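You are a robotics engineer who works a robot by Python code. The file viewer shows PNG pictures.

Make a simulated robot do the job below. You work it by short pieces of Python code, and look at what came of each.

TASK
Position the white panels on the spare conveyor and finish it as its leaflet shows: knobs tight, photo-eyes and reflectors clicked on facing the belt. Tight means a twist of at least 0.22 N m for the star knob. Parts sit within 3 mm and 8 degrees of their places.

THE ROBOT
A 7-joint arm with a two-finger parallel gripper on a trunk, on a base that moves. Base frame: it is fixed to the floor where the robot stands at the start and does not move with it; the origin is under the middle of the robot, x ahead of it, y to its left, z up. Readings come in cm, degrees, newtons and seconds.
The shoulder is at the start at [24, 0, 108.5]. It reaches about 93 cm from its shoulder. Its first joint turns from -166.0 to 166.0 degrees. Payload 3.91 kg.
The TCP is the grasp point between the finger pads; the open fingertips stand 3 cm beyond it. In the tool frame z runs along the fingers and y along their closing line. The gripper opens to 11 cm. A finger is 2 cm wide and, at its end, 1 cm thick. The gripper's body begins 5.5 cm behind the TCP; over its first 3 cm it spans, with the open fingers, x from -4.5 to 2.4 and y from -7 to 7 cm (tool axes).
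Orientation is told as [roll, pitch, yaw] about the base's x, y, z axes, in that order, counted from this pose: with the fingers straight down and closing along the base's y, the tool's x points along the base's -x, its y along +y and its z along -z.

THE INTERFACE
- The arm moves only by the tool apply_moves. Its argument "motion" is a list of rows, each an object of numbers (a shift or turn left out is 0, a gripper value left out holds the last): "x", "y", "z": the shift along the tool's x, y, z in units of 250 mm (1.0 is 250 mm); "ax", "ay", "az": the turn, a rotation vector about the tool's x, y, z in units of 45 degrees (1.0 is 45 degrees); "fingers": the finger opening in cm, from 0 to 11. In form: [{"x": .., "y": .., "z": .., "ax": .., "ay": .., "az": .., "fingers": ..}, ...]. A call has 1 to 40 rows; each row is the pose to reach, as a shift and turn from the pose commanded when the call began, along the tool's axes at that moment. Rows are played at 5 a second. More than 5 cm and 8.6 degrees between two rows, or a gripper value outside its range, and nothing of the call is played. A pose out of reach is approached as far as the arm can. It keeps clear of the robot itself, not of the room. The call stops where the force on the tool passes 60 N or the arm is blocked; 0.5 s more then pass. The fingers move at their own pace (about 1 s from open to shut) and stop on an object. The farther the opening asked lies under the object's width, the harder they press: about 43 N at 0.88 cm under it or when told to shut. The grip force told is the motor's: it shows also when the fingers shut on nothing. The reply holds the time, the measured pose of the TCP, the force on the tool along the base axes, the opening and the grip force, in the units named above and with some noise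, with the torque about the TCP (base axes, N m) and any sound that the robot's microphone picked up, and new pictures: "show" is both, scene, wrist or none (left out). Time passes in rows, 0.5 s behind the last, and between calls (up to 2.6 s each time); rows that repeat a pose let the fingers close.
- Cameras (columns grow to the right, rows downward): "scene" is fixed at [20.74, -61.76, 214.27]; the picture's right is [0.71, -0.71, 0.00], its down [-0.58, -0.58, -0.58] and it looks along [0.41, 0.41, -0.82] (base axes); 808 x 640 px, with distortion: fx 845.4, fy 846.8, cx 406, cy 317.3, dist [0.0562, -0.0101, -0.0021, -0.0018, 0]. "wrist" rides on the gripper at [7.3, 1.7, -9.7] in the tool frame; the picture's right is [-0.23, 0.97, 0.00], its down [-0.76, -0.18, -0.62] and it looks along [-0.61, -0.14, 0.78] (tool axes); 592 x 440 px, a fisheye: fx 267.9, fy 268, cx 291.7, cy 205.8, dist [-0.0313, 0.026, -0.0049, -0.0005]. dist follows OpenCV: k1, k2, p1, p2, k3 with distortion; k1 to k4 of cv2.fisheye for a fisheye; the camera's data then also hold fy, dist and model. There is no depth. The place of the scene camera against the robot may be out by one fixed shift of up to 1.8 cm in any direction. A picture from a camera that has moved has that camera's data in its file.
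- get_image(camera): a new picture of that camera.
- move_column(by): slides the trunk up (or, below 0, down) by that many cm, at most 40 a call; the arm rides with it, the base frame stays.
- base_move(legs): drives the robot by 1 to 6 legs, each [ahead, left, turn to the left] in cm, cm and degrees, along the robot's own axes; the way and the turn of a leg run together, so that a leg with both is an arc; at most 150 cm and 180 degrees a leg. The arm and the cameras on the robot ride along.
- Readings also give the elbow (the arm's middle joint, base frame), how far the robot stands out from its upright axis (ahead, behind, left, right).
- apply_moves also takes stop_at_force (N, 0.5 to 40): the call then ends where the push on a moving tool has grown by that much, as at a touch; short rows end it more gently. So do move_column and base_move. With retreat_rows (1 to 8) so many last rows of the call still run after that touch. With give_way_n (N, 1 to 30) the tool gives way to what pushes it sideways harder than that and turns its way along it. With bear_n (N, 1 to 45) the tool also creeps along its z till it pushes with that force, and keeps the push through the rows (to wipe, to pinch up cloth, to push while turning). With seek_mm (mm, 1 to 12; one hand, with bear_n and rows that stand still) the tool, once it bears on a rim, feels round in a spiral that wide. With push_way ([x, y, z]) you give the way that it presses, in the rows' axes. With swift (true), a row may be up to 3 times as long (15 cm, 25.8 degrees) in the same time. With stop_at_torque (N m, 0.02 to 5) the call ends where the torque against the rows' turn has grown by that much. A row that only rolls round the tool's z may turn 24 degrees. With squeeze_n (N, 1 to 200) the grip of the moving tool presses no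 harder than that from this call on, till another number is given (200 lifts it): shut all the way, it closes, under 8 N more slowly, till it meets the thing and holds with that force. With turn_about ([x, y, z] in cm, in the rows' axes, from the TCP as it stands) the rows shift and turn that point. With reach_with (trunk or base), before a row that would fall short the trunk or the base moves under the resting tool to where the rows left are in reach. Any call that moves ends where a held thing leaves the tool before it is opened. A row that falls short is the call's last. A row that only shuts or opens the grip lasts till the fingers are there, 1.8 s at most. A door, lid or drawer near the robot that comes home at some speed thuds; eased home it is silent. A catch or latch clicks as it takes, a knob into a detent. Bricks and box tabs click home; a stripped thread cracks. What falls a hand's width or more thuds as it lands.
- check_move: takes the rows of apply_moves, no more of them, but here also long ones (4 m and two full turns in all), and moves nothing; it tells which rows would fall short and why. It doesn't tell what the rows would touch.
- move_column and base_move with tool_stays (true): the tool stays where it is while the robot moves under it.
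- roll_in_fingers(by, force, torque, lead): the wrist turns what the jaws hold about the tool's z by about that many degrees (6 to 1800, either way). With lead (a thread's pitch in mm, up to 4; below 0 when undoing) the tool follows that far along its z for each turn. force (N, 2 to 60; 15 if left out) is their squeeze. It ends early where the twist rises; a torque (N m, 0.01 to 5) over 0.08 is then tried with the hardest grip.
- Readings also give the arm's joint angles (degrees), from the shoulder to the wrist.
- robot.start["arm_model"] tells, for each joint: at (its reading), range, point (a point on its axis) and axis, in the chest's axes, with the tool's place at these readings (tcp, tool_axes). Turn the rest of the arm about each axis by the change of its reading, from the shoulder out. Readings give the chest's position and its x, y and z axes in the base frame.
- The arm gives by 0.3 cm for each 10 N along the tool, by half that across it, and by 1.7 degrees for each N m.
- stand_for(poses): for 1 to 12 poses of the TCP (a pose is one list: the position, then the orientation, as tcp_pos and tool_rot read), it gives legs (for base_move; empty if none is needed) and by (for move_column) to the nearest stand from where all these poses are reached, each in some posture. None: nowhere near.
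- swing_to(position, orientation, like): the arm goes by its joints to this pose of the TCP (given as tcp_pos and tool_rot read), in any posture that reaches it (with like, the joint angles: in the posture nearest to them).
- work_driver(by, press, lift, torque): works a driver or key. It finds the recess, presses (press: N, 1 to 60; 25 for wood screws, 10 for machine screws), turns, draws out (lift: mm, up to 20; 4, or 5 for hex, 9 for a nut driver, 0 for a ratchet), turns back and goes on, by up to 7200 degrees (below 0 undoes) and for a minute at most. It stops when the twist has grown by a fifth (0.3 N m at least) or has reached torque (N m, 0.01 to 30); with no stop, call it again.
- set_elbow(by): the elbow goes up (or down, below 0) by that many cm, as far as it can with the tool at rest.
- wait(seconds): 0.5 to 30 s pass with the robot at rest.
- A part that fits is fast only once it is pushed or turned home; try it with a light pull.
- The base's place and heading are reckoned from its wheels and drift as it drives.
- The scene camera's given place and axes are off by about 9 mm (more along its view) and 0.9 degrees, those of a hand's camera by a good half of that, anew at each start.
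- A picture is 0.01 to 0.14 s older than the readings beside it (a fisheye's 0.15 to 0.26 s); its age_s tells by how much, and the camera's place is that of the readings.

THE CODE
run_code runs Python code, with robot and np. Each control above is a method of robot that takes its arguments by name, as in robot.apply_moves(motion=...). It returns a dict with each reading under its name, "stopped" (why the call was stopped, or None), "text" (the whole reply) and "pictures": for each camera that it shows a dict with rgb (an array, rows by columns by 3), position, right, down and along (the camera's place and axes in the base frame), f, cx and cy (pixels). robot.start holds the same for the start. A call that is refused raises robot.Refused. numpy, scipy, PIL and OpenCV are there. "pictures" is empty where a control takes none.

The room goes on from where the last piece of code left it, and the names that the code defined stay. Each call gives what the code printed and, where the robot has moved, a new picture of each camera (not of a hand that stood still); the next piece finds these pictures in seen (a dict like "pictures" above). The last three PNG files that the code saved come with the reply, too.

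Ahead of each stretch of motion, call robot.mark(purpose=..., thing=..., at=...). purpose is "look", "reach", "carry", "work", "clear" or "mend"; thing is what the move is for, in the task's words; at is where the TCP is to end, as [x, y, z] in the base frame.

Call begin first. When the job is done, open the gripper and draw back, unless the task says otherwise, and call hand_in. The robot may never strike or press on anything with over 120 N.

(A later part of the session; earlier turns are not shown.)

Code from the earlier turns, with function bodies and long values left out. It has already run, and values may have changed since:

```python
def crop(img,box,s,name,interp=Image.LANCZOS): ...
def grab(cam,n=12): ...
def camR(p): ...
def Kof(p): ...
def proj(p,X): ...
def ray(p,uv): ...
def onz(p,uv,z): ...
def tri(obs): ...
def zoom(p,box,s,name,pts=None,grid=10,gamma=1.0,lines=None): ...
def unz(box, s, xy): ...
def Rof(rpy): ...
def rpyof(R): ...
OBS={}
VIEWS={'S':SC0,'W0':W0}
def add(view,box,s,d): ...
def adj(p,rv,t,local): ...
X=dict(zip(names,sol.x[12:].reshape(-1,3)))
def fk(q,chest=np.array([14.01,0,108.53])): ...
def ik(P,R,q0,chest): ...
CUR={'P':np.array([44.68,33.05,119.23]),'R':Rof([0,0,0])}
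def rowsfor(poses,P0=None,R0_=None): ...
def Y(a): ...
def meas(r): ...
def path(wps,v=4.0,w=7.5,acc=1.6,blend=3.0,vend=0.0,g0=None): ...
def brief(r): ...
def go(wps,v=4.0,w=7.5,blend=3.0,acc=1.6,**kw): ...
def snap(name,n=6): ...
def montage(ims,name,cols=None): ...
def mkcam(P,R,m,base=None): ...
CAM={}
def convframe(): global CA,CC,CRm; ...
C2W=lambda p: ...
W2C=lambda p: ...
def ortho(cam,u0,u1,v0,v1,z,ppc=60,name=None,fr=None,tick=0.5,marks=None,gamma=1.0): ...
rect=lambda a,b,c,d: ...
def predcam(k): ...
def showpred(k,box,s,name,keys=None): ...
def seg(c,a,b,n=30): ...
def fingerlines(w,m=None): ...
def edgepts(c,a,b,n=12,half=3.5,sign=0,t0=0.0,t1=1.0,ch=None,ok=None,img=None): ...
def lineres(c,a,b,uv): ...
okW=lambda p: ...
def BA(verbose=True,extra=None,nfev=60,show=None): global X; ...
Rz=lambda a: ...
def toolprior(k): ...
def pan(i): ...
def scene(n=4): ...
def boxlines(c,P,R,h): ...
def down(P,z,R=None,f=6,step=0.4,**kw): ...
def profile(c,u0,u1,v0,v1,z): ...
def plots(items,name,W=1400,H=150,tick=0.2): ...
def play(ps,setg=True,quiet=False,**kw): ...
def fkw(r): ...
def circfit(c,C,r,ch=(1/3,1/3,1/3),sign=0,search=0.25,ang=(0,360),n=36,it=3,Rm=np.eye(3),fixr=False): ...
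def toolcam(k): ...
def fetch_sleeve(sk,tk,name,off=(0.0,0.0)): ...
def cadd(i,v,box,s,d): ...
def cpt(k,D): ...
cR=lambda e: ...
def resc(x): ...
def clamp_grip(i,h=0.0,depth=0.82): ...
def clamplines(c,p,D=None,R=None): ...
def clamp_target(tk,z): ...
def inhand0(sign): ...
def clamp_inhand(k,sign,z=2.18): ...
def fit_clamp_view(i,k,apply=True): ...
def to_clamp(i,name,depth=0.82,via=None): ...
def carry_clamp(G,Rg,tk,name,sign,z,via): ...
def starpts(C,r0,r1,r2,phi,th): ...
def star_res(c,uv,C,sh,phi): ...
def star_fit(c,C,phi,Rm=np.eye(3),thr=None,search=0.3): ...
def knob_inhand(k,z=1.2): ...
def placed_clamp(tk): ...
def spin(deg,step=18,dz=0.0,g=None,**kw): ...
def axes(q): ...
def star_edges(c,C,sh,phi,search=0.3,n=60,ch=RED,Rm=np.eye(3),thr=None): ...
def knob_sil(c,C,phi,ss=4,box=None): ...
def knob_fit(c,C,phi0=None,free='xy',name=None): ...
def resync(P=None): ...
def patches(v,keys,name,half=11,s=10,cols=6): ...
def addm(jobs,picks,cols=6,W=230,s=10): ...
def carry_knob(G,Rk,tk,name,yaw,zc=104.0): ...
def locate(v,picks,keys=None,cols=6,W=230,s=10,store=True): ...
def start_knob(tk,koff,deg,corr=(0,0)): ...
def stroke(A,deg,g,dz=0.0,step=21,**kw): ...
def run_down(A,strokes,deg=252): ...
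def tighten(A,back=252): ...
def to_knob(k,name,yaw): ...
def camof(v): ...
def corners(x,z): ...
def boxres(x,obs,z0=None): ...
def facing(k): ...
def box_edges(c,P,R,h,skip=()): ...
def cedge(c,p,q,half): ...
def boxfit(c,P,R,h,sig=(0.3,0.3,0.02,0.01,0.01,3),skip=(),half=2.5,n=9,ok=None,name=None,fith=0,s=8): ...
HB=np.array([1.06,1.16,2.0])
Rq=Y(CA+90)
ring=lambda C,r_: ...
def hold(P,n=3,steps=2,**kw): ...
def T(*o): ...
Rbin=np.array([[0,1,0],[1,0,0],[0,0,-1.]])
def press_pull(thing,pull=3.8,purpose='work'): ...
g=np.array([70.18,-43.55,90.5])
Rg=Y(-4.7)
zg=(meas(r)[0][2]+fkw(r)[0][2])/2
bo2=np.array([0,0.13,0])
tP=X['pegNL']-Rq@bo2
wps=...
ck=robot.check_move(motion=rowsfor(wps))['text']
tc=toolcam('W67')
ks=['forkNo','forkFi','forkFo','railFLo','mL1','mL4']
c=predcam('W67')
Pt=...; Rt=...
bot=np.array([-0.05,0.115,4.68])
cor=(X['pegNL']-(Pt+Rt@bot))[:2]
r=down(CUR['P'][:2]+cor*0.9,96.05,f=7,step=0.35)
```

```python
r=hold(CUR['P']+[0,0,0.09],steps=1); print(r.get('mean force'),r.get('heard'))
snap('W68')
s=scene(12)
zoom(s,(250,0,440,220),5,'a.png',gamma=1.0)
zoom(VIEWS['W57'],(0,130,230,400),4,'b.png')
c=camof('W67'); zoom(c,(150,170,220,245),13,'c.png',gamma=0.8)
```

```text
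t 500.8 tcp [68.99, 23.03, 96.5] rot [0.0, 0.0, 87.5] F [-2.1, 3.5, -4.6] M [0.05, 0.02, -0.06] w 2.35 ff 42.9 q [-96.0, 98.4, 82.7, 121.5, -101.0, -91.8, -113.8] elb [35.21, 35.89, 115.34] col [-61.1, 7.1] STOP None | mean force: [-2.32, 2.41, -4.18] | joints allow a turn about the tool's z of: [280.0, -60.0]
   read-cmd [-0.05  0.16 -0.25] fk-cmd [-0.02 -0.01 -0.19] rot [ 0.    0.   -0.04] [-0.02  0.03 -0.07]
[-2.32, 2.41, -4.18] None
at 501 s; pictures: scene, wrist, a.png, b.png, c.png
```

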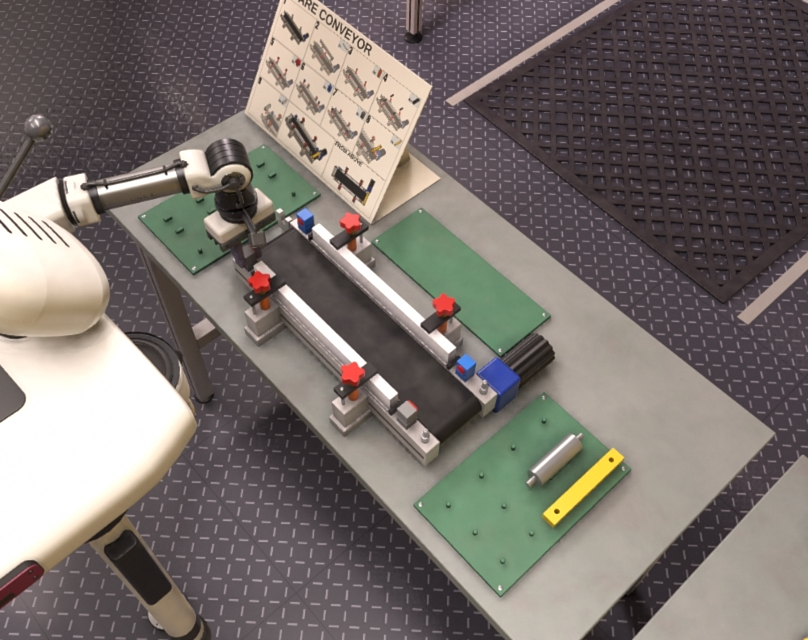

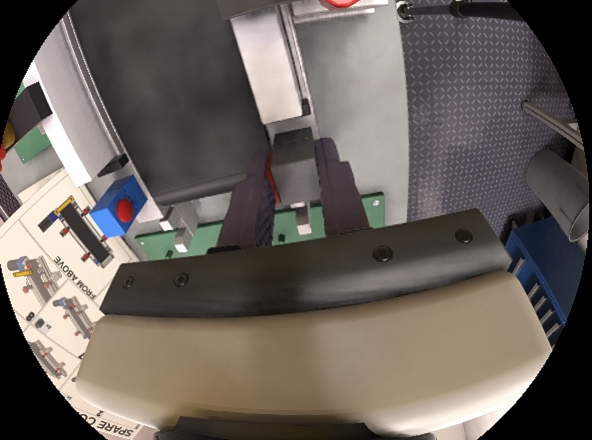

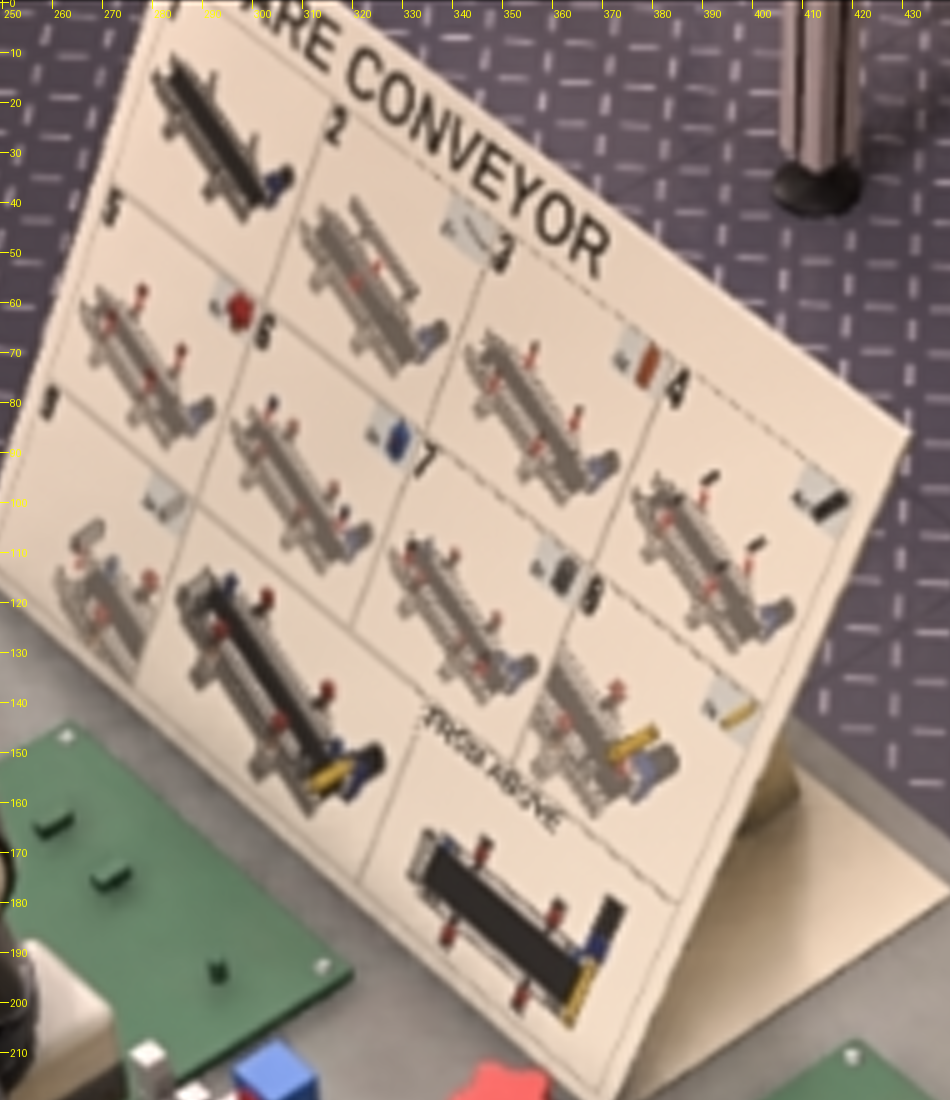

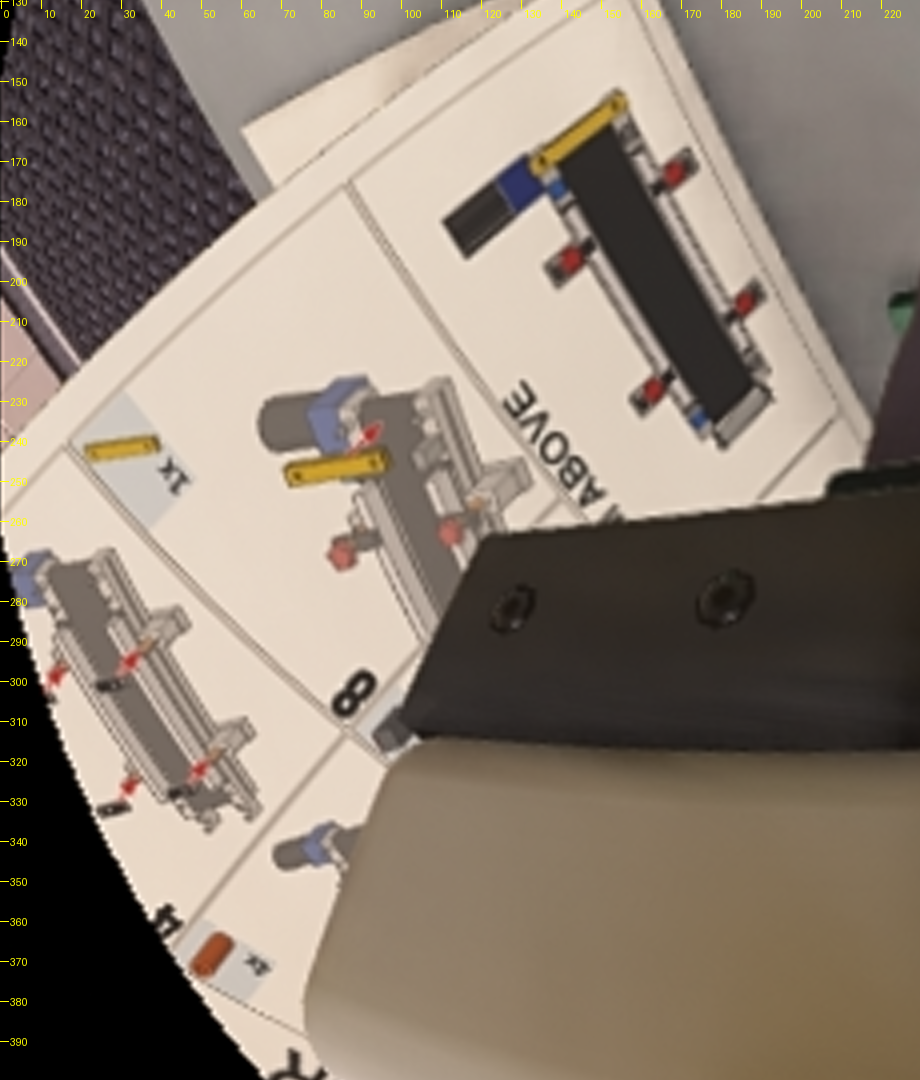

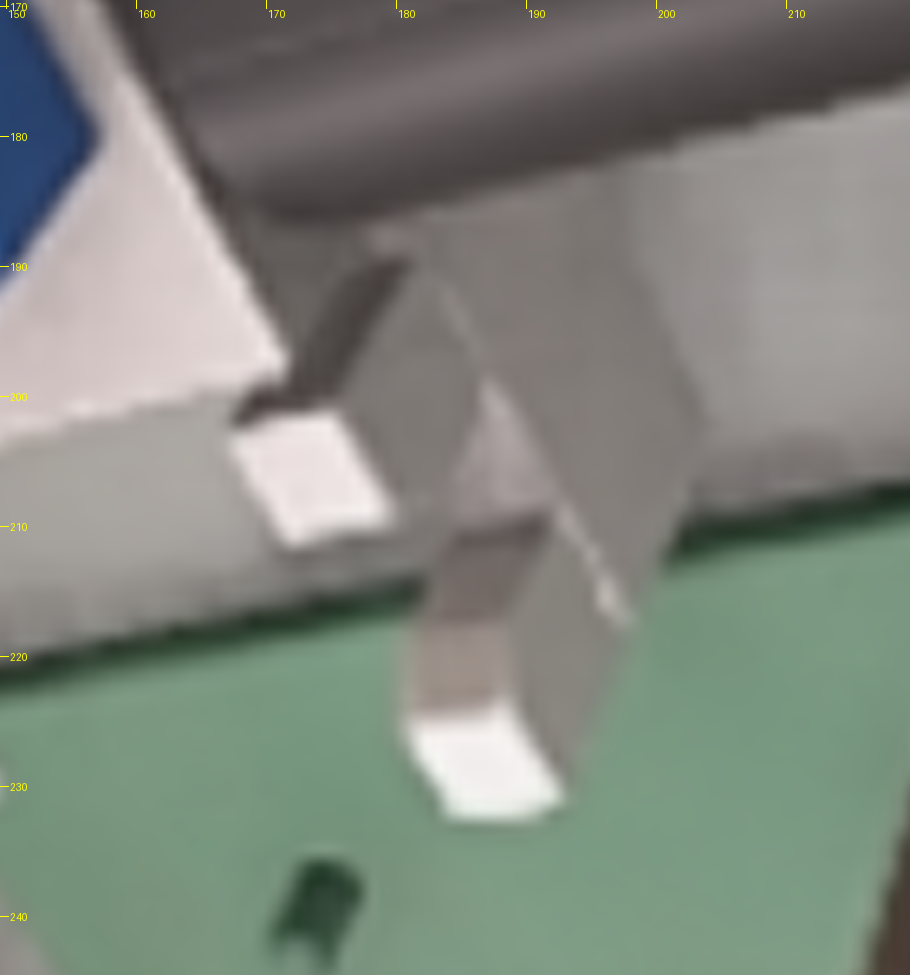

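```python
BARP=np.array([81.03,-45.85,87.0]); BARR=Rz(-2.5); HBAR=np.array([8.55,1.25,0.62])
ims=[]
for v in ['W55','W63','W56']:
    c=camof(v)
    p_,R_,h_=boxfit(c,BARP,BARR,HBAR,sig=(0.3,0.3,0.05,0.05,0.05,1),half=3,fith=0.1,name=v+'.png',s=5,n=14)
print(X['postN'],X['postF'],np.linalg.norm(X['postN']-X['postF']))
c=CAM['W61']; 
for z in [93.0,93.2,93.4,93.6]: print(z,proj(c,np.r_[X['postN'][:2],z]))
```

```text
boxfit [ 80.92 -45.82  86.99] rot [-0.   -0.   -0.04] h [8.51 1.21 0.65] n 126 med px 0.07000356498780888
boxfit [ 80.93 -45.81  86.98] rot [0.   0.   0.06] h [8.42 1.19 0.64] n 98 med px 0.04986436553111549
boxfit [ 81.14 -45.95  87.01] rot [-0.  -0.  -0.1] h [8.6  1.23 0.66] n 91 med px 0.06008730016116202
[ 66.86 -23.8   95.  ] [ 80.04 -24.34  95.01] 13.193795416463796
93.0 [[472.88  53.31]]
93.2 [[474.54  53.8 ]]
93.4 [[476.22  54.31]]
93.6 [[477.93  54.83]]
at 501 s; pictures: W55.png, W63.png, W56.png
```

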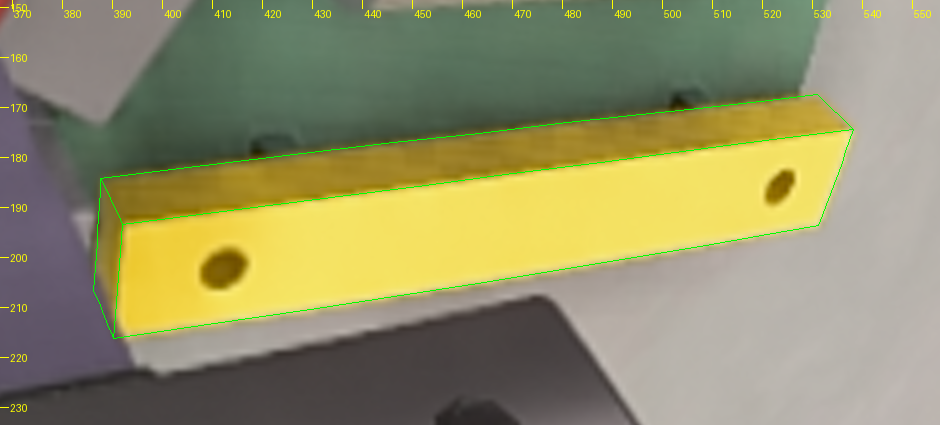

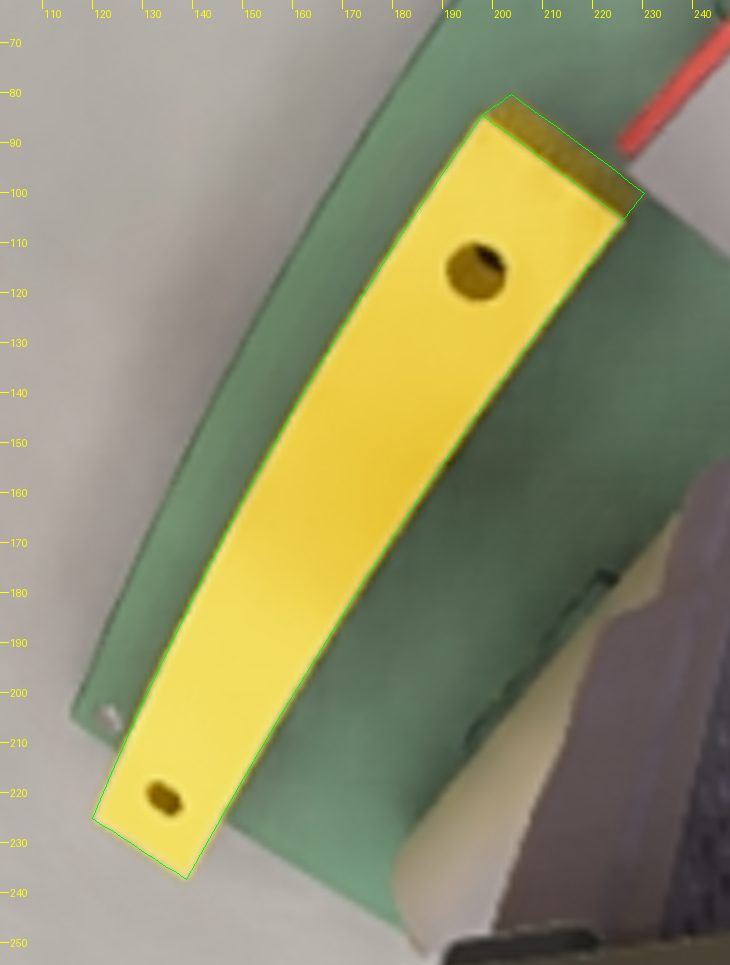

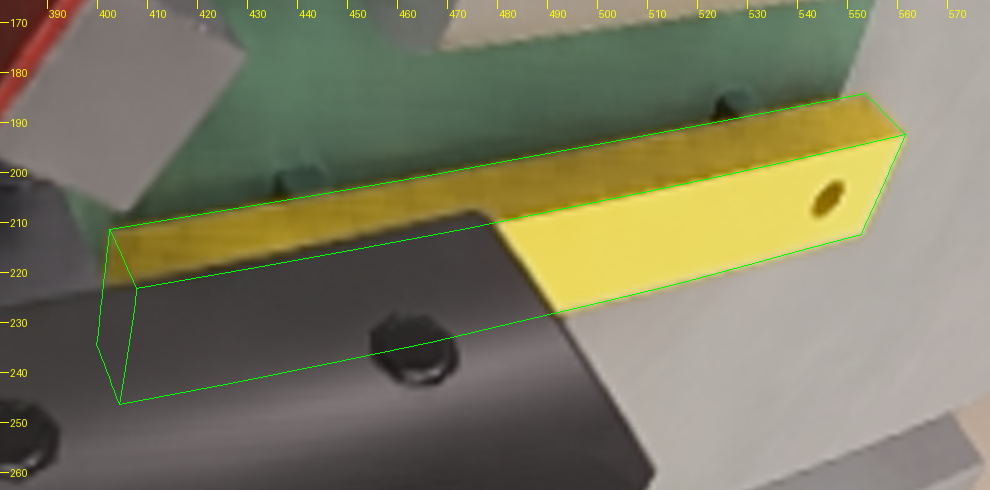

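```python
HBAR=np.array([8.5,1.21,0.65]); BARP=np.array([80.97,-45.84,86.98])
robot.mark(purpose='clear',thing='reflector',at=[69.0,23.0,102.0])
r=play([(np.r_[CUR['P'][0]-0.04,CUR['P'][1]+0.06,96.55],CUR['R'],4.0)]); print(r.get('heard'))
gB=np.r_[BARP[:2],89.05]; Rb=Y(-2.5)
wps=[(np.r_[CUR['P'][:2],102.5],CUR['R']),(np.array([74.5,8,103]),Y(62)),(np.array([75.5,-27,102]),Y(15)),(gB+[0,0,7],Rb),(gB+[0,0,3.0],Rb)]
ck=robot.check_move(motion=rowsfor(wps))['text']; print(ck); assert 'every row' in ck
robot.mark(purpose='reach',thing='yellow bar',at=[round(float(v),1) for v in gB])
r=go(wps,blend=2.5); snap('W69')
c=predcam('W69'); tp=toolprior('W69')[0]
okf=lambda u: u[1]<238-(u[0]-280)*0.15 and not(u[1]>135 and (u[0]<266 or u[0]>326))
p_,R_,h_=boxfit(c,BARP,BARR,HBAR,sig=(0.3,0.3,0.04,0.05,0.05,1),half=3,name='a.png',s=4,n=24,ok=okf)
print(tp,p_-tp,CUR['P'])
```

```text
t 501.7 tcp [69.01, 22.68, 96.66] rot [0.0, 0.0, 87.4] F [0.7, 0.2, -0.2] M [-0.02, 0.02, -0.01] w 4.07 ff 0.1 q [-95.8, 98.4, 82.8, 121.4, -101.0, -91.8, -113.9] elb [35.25, 35.6, 115.28] col [-61.1, 7.1] STOP None | joints allow a turn about the tool's z of: [280.0, -60.0]
   read-cmd [ 0.01 -0.25  0.11] fk-cmd [ 0.1  -0.13 -0.03] rot [ 0.    0.   -0.14] [-0.04  0.12 -0.06]
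None
every row is in reach
t 506.9 tcp [81.13, -45.92, 92.19] rot [-0.2, 0.0, -2.1] F [0.5, -0.3, 0.1] M [-0.01, 0.0, 0.03] w 4.07 ff 0.2 q [12.9, 96.1, 94.7, 64.1, -97.6, -88.2, -74.6] elb [69.52, -11.35, 113.26] col [-61.1, 7.1] STOP None | joints allow a turn about the tool's z of: [240.0, -100.0]
   read-cmd [ 0.16 -0.08  0.14] fk-cmd [ 0.2  -0.01  0.3 ] rot [-0.2   0.01  0.4 ] [-0.28  0.    0.33]
boxfit [ 81.06 -45.86  87.  ] rot [-0.   -0.    0.21] h [8.5  1.21 0.65] n 113 med px 0.05764572423645086
[ 81.09 -45.86  92.21] [-0.03  0.   -5.21] [ 80.97 -45.84  92.05]
at 507 s; pictures: scene, wrist, a.png
```

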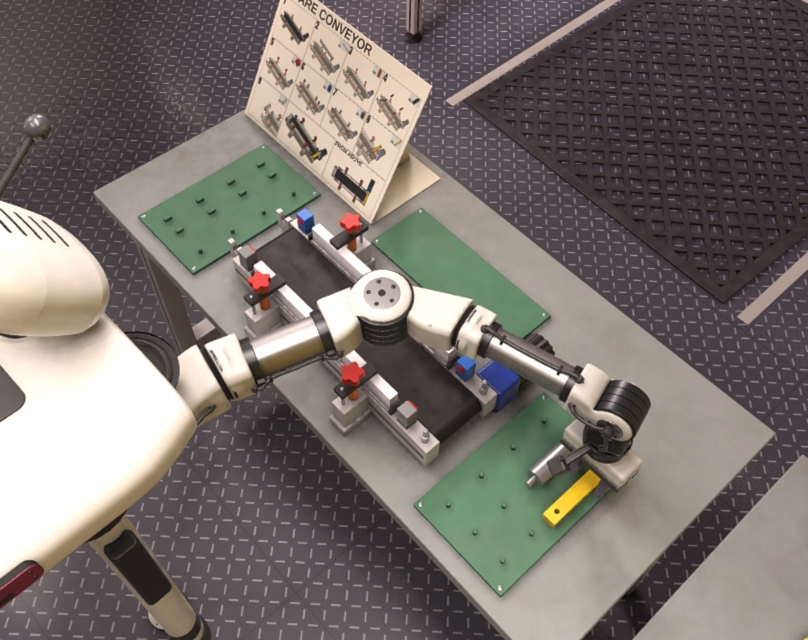

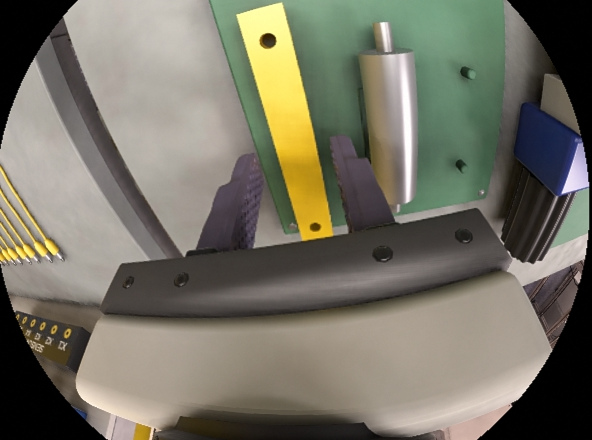

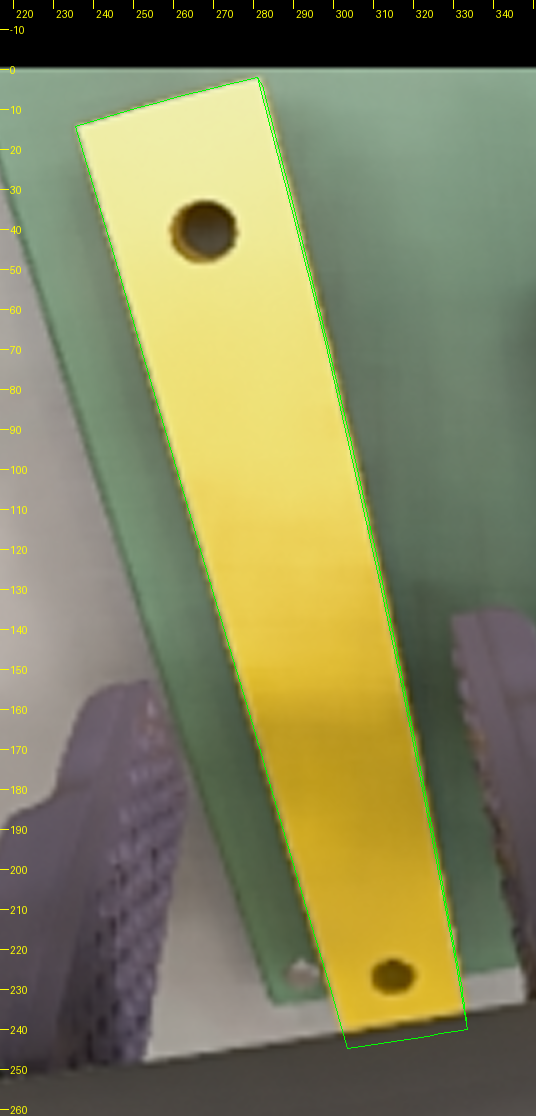

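```python
c=predcam('W69')
print('holes',circfit(c,[74.47,-45.6,87.65],0.45),circfit(c,[87.65,-46.13,87.65],0.45))
zoom(c,(345,10,435,225),5,'b.png',gamma=0.8)
g=np.array([80.95,-45.84,88.95])
r=go([(g,Rb)],v=1.6)
r=play([(g,Rb,0.0)]); snap('W70'); zg=(meas(r)[0][2]+fkw(r)[0][2])/2
tc=toolcam('W70'); Rbar_in=np.diag([-1.,1,-1])
okf=lambda u: u[1]<140 or (200<u[1]<232)
pin,Rin,_=boxfit(tc,np.array([0,0,zg-86.98]),Rbar_in,HBAR,sig=(0.3,0.1,0.05,0.2,0.3,0.5),half=3,name='a.png',s=4,n=24,ok=okf)
print(circfit(tc,pin+Rin@[-6.6,0,0.65],0.45))
```

```text
holes (array([ 74.49, -45.58,  87.65]), np.float64(0.44041680017212165), np.float64(0.0045852268950432595)) (array([ 87.81, -46.14,  87.65]), np.float64(0.4291323971482246), np.float64(0.010675325325447682))
t 508.0 tcp [81.16, -45.82, 89.08] rot [-0.2, 0.0, -2.1] F [-1.0, 0.5, -0.4] M [-0.03, -0.02, 0.0] w 4.07 ff 0.0 q [12.8, 93.2, 95.5, 64.5, -95.4, -86.2, -74.9] elb [69.55, -11.35, 111.49] col [-61.1, 7.1] STOP None | joints allow a turn about the tool's z of: [240.0, -100.0]
   read-cmd [0.21 0.02 0.13] fk-cmd [0.14 0.01 0.11] rot [-0.2   0.01  0.4 ] [-0.26  0.08  0.31]
t 509.0 tcp [81.18, -45.81, 89.07] rot [-0.2, 0.0, -2.1] F [-0.7, -0.7, 0.6] M [-0.02, -0.03, -0.01] w 2.32 ff 43.1 q [12.8, 93.2, 95.5, 64.5, -95.4, -86.2, -74.9] elb [69.55, -11.35, 111.49] col [-61.1, 7.1] STOP None | mean force: [-0.26, 0.52, 0.1] | joints allow a turn about the tool's z of: [240.0, -100.0]
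   read-cmd [0.23 0.03 0.12] fk-cmd [0.14 0.01 0.11] rot [-0.2   0.01  0.4 ] [-0.26  0.08  0.31]
boxfit [ 0.12 -0.06  2.05] rot [0.09 0.13 0.56] h [8.5  1.21 0.65] n 76 med px 0.16990837752077478
(array([ 6.68, -0.01,  1.39]), np.float64(0.4434316953325877), np.float64(0.004307643727492122))
at 509 s; pictures: scene, wrist, b.png, a.png
```

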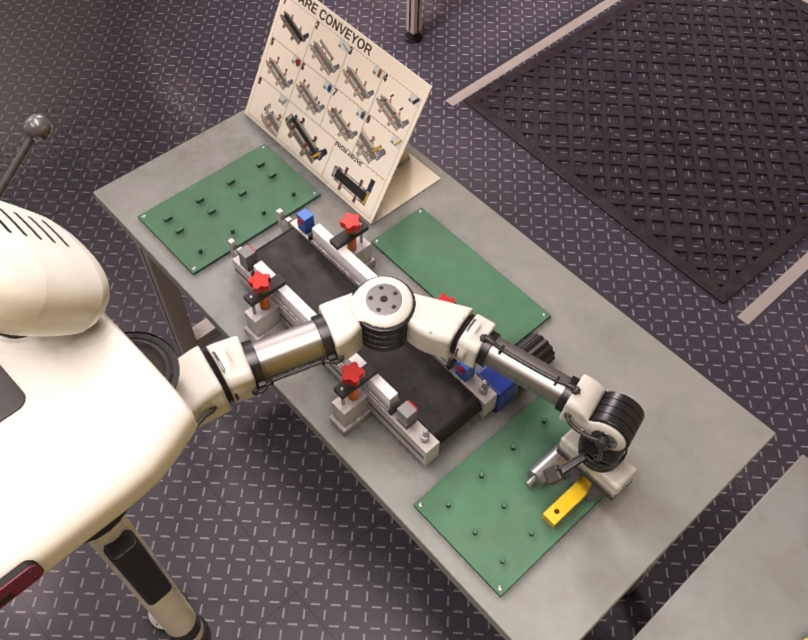

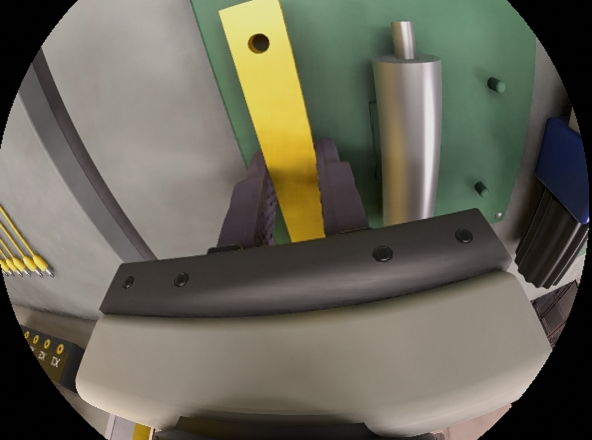

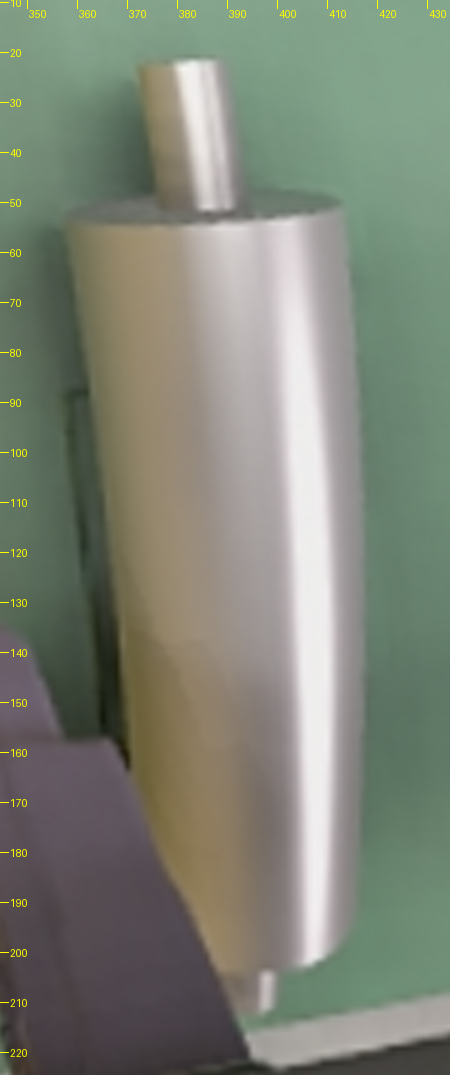

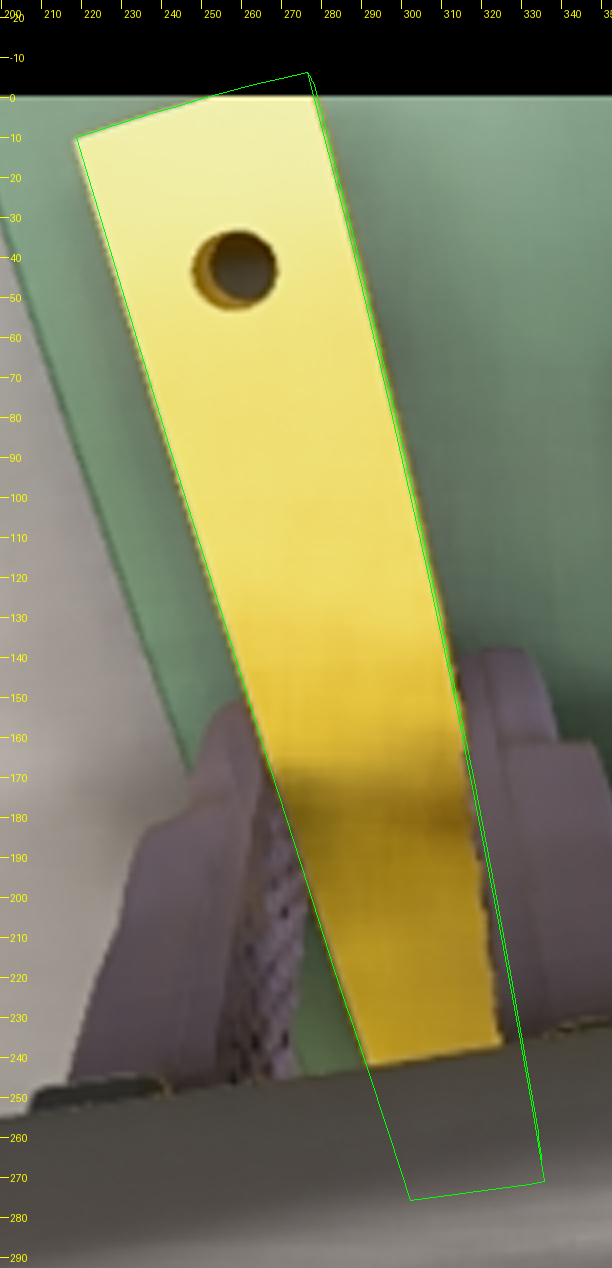

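```python
Rb=Y(-2.4); mid=(X['postN']+X['postF'])/2; tP=mid-Rb@np.array([0.08,-0.02,0])
wps=[(np.r_[CUR['P'][:2],95.5],Rb),(np.array([76,-31,100.8]),Rb),(np.r_[tP[:2],100.6],Rb),(np.r_[tP[:2],98.5],Rb)]
ck=robot.check_move(motion=rowsfor(wps))['text']; print(ck); assert 'every row' in ck
robot.mark(purpose='carry',thing='yellow bar',at=[round(tP[0],1),round(tP[1],1),95.9])
r=go(wps,v=3.5,blend=2.5); snap('W71')
c=predcam('W71'); print(toolprior('W71')[0],tP)
ks=[k for k in X if 0<proj(c,X[k])[0][0]<592 and 0<proj(c,X[k])[0][1]<260]
print([(k,proj(c,X[k])[0].round(0),sum(1 for o in OBS if o[1]==k)) for k in ks])
zoom(c,(60,0,560,270),2.6,'z.png',pts=proj(c,[X[k] for k in ks]),gamma=0.8,grid=50)
tc=toolcam('W71'); okf=lambda u: u[1]<135 or (200<u[1]<238 and u[0]<305)
pin,Rin,_=boxfit(tc,np.array([0.08,0,2.05]),Rbar_in,HBAR,sig=(0.3,0.1,0.05,0.2,0.3,0.5),half=2.5,name='a.png',s=4,n=24,ok=okf,fith=0.02)
print(circfit(tc,pin+Rin@[-6.6,0,0.65],0.45))
zoom(c,(235,20,285,70),16,'b.png',gamma=0.8,lines=[proj(c,ring(X['postN'],0.3))])
```

```text
every row is in reach
t 511.8 tcp [73.61, -24.07, 98.43] rot [-0.1, 0.1, -2.2] F [0.0, -0.3, -1.0] M [-0.03, -0.01, 0.01] w 2.32 ff 43.3 q [-25.3, 103.0, 84.4, 111.9, -104.3, -90.2, -85.1] elb [68.46, 11.69, 117.98] col [-61.1, 7.1] STOP None | joints allow a turn about the tool's z of: [260.0, -90.0]
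   read-cmd [ 0.08 -0.02 -0.07] fk-cmd [ 0.05 -0.07 -0.04] rot [-0.1  0.1  0.2] [-0.06  0.17  0.11]
[ 73.57 -24.11  98.45] [ 73.53 -24.05  95.  ]
[('barN', array([ 96., 190.]), 1), ('blkFL_or', array([580., 200.]), 5), ('blkFR_or', array([441., 238.]), 3), ('kn1', array([155.,  40.]), 2), ('kn2', array([186., 121.]), 1), ('kn3', array([216., 192.]), 1), ('kn4', array([242., 245.]), 1), ('mP1', array([558., 195.]), 8), ('mP2', array([373., 237.]), 6), ('mR2', array([279., 245.]), 5), ('mR3', array([165., 259.]), 1), ('mR4', array([59., 72.]), 4), ('pegFR', array([370., 209.]), 5), ('pegNR', array([347.,  23.]), 8), ('pinFLb', array([588., 192.]), 3), ('pinFRb', array([455., 228.]), 2), ('postF', array([315., 235.]), 10), ('postN', array([265.,  40.]), 8), ('railFRi', array([287., 197.]), 7), ('railFRo', array([295., 224.]), 6), ('railNRi', array([248.,  66.]), 1), ('railNRo', array([235.,  24.]), 5), ('studFR', array([487., 257.]), 3), ('studFRb', array([459., 211.]), 3), ('blkFL_ol', array([591., 197.]), 3), ('mP4', array([536., 244.]), 3), ('p1La', array([575., 216.]), 3), ('p1La0', array([563., 203.]), 2), ('p1Lb', array([571., 224.]), 3), ('p1Ra0', array([374., 248.]), 1), ('p2La', array([563., 238.]), 2), ('p2La0', array([559., 226.]), 0), ('p2Lb', array([559., 245.]), 2)]
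boxfit [ 0.11 -0.04  2.04] rot [0.09 0.08 0.32] h [8.5  1.23 0.65] n 72 med px 0.12266351035986879
(array([ 6.68, -0.01,  1.38]), np.float64(0.44638916586152416), np.float64(0.004397905763010329))
at 512 s; pictures: scene, wrist, z.png, a.png, b.png
```

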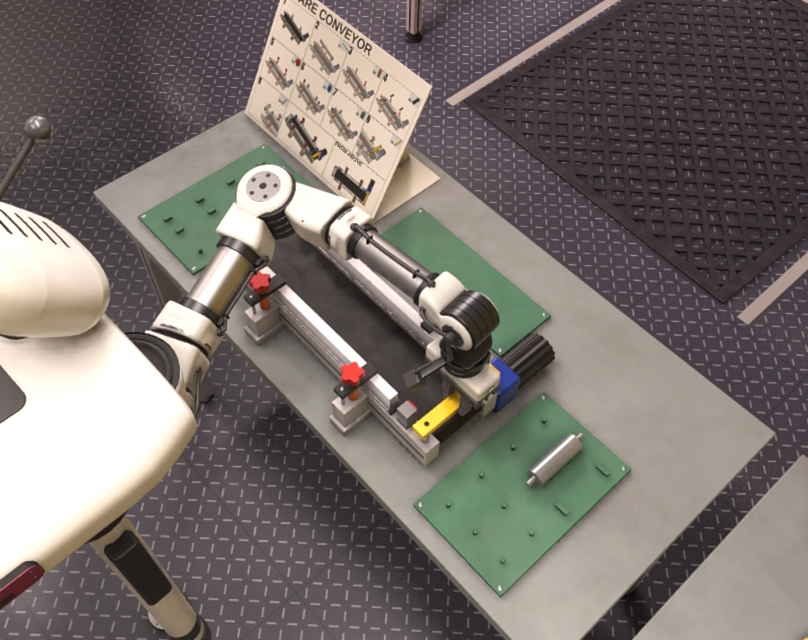

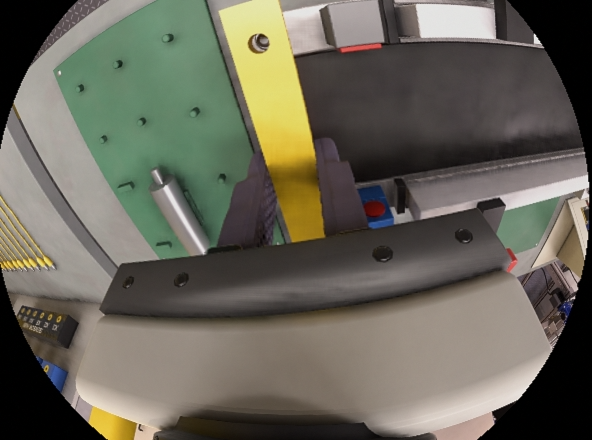

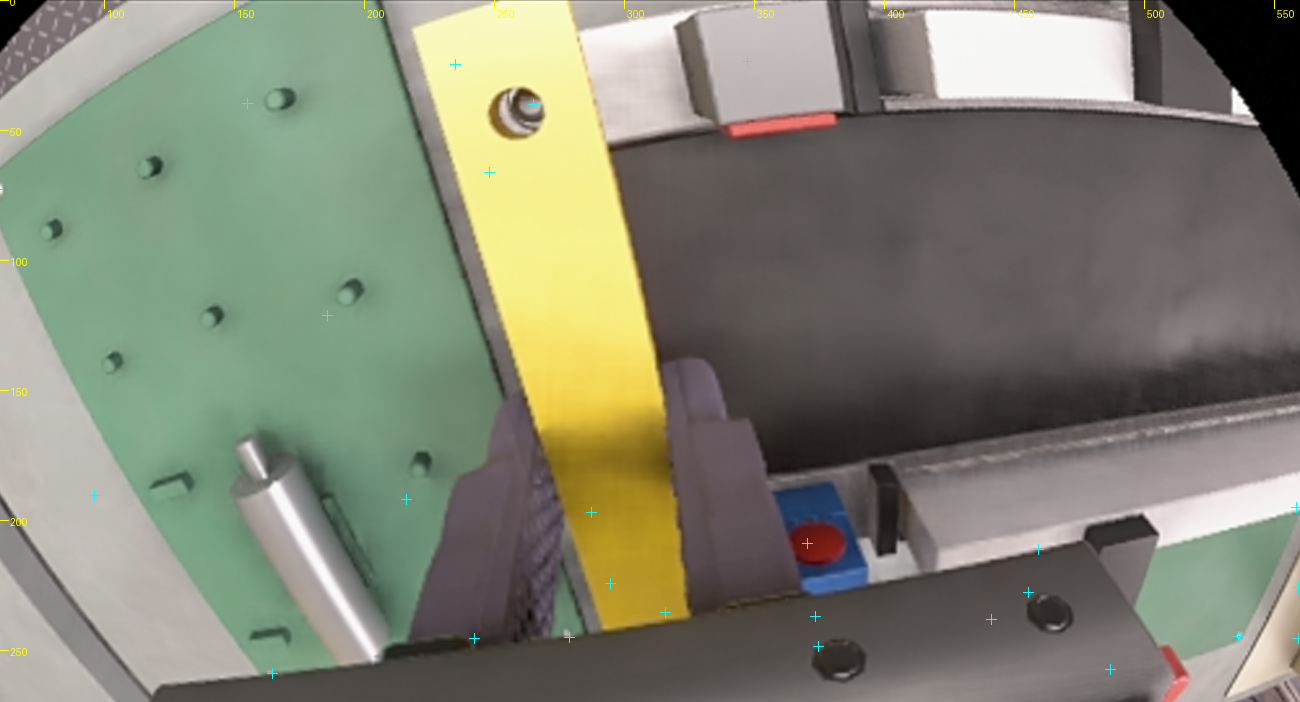

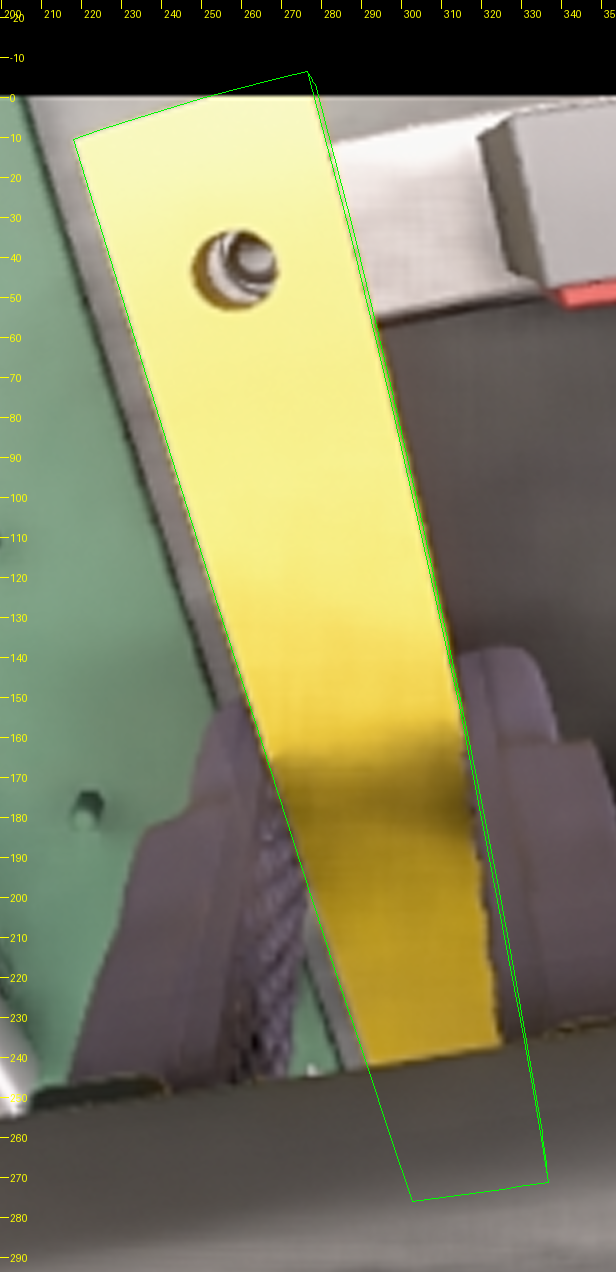

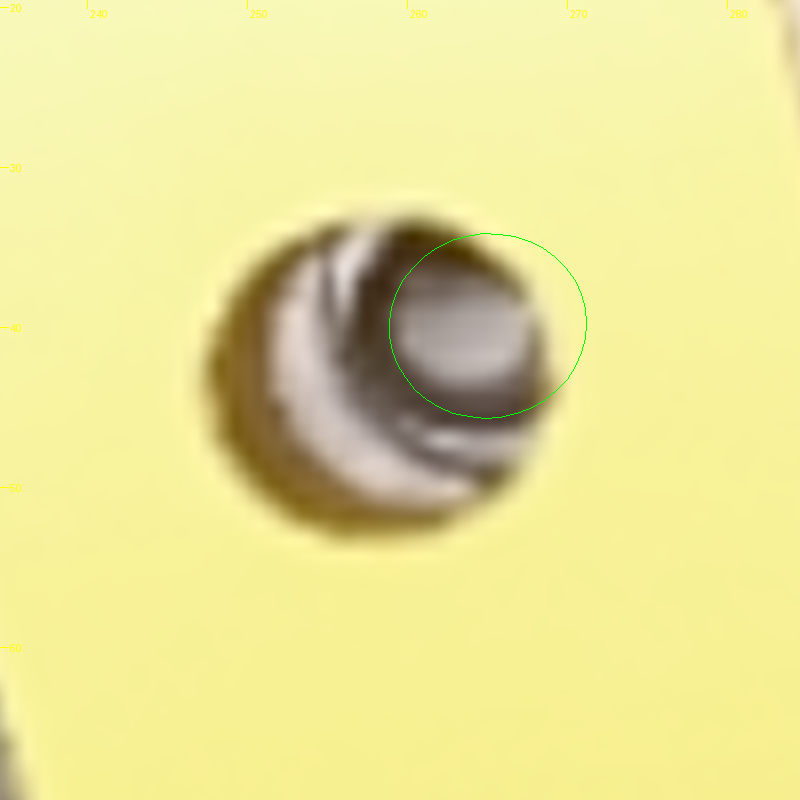

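```python
pp=unz((235,20,285,70),16,(466,334)); print('post in tool',onz(tc,pp,3.45),'hole (6.68,-0.01)')
c=predcam('W71')
# inner edge of the near rail and the panels' top edges give the heading
for nm,a,b in [('near rail inner',C2W([-5.17,-23.5,91.8]),C2W([-5.17,-12.5,91.8])),('far rail inner',C2W([5.17,-17,91.8]),C2W([5.17,0,91.8]))]:
    e=edgepts(c,np.ravel(a),np.ravel(b),n=20,half=3); w=W2C(onz(c,e,91.8)); k=np.polyfit(w[:,1],w[:,0],1); print(nm,np.degrees(k[0]),w[:,0].round(2))
montage(patches('W71',['mR4','mP4','mR2','postN'],None),'m.png',6)
s=scene(8); Pt,Rt=toolprior('W71'); zoom(s,(400,370,510,460),10,'z.png',gamma=0.8,lines=boxlines(s,Pt+Rt@pin,Rt@Rin,HBAR),pts=proj(s,[X['postN'],X['postF']]))
```

```text
post in tool [ 6.7  -0.01  3.45] hole (6.68,-0.01)
near rail inner 0.40588478173873105 [-5.16 -5.19 -5.18 -5.16 -5.2  -5.21 -5.2  -5.2  -5.15 -5.08 -5.08 -5.08 -5.07 -5.07 -5.08 -5.08 -5.08 -5.08 -5.07 -5.34]
far rail inner 2.480753961443983 [4.92 4.91 4.91 4.92 4.9  4.93 4.91 4.92 4.92 4.92 4.91 5.5  4.9  5.51 4.92 5.52 5.53 5.53 5.51 5.53]
at 512 s; pictures: m.png, z.png
```

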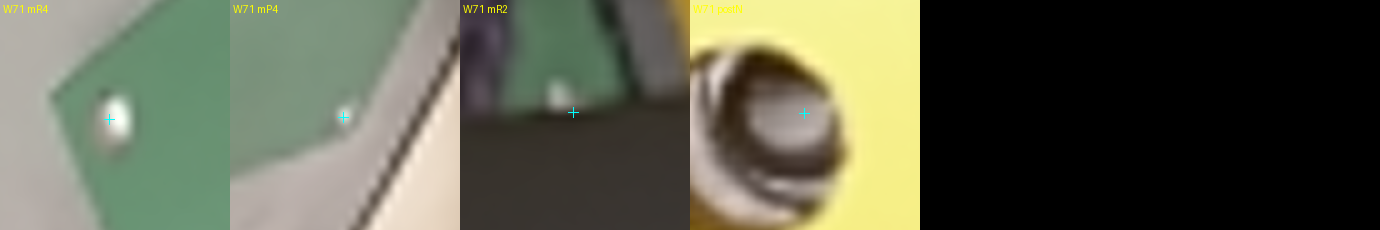

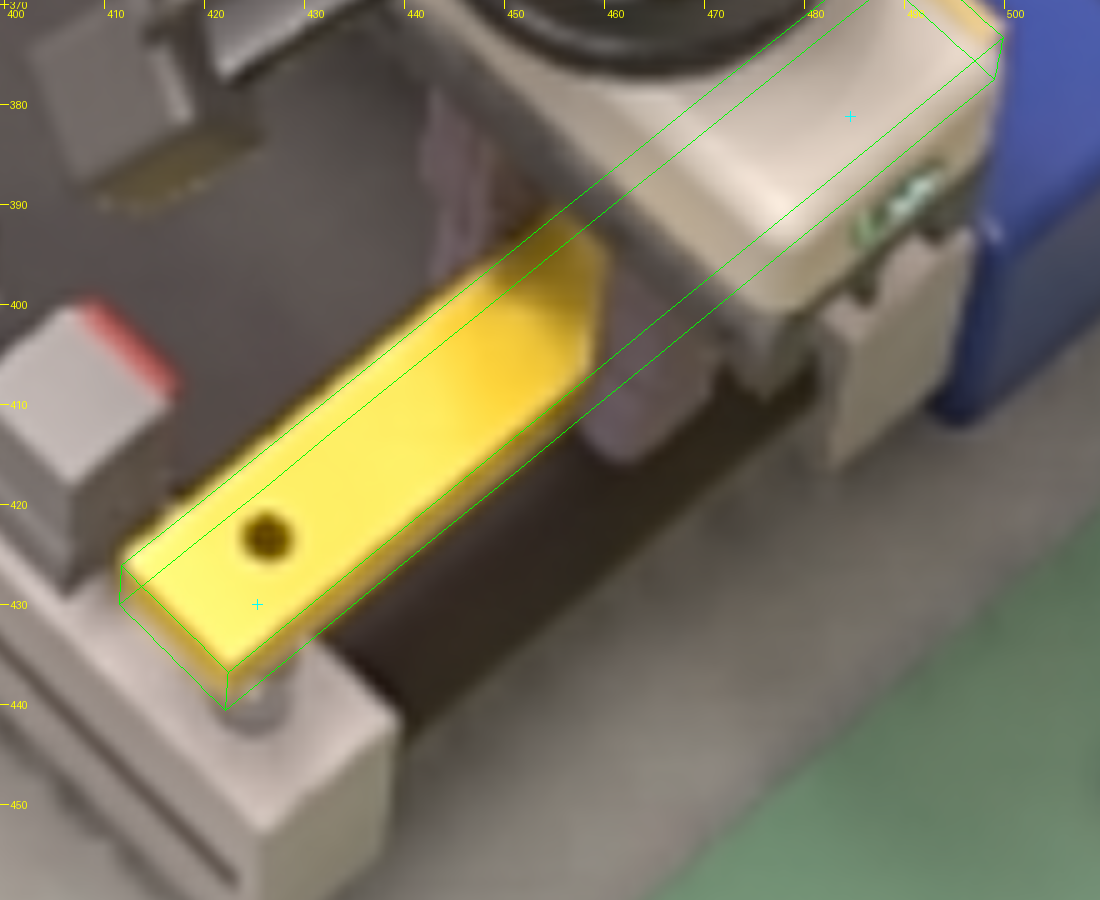

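```python
r=down(CUR['P'][:2],95.2,f=6,step=0.35); print(r.get('heard')); snap('W72')
c=CAM['W61']; zoom(c,(450,35,505,75),18,'z.png',lines=[proj(c,ring(np.r_[X['postN'][:2],z],0.7)) for z in (91.8,93.2)])
```

```text
t 514.4 tcp [73.44, -24.01, 96.01] rot [-0.1, 0.0, -2.2] F [-0.4, 0.5, 0.6] M [-0.02, -0.07, 0.02] w 2.32 ff 42.7 q [-25.3, 100.9, 86.6, 112.9, -101.4, -88.7, -85.7] elb [68.96, 11.65, 116.6] col [-61.0, 7.2] STOP stopped in row 10: the force on the tool changed by as much as was asked; the commanded pose now lies on the row's line, as far along as the tool got | joints allow a turn about the tool's z of: [260.0, -90.0] | stopped in row 10: the force on the tool changed by as much as was asked; the commanded pose now lies on the row's line, as far along as the tool got
   read-cmd [-0.09  0.04  0.01] fk-cmd [ 0.08 -0.04 -0.01] rot [-0.1  0.   0.2] [-0.17  0.04  0.17]
None
at 514 s; pictures: scene, wrist, z.png
```

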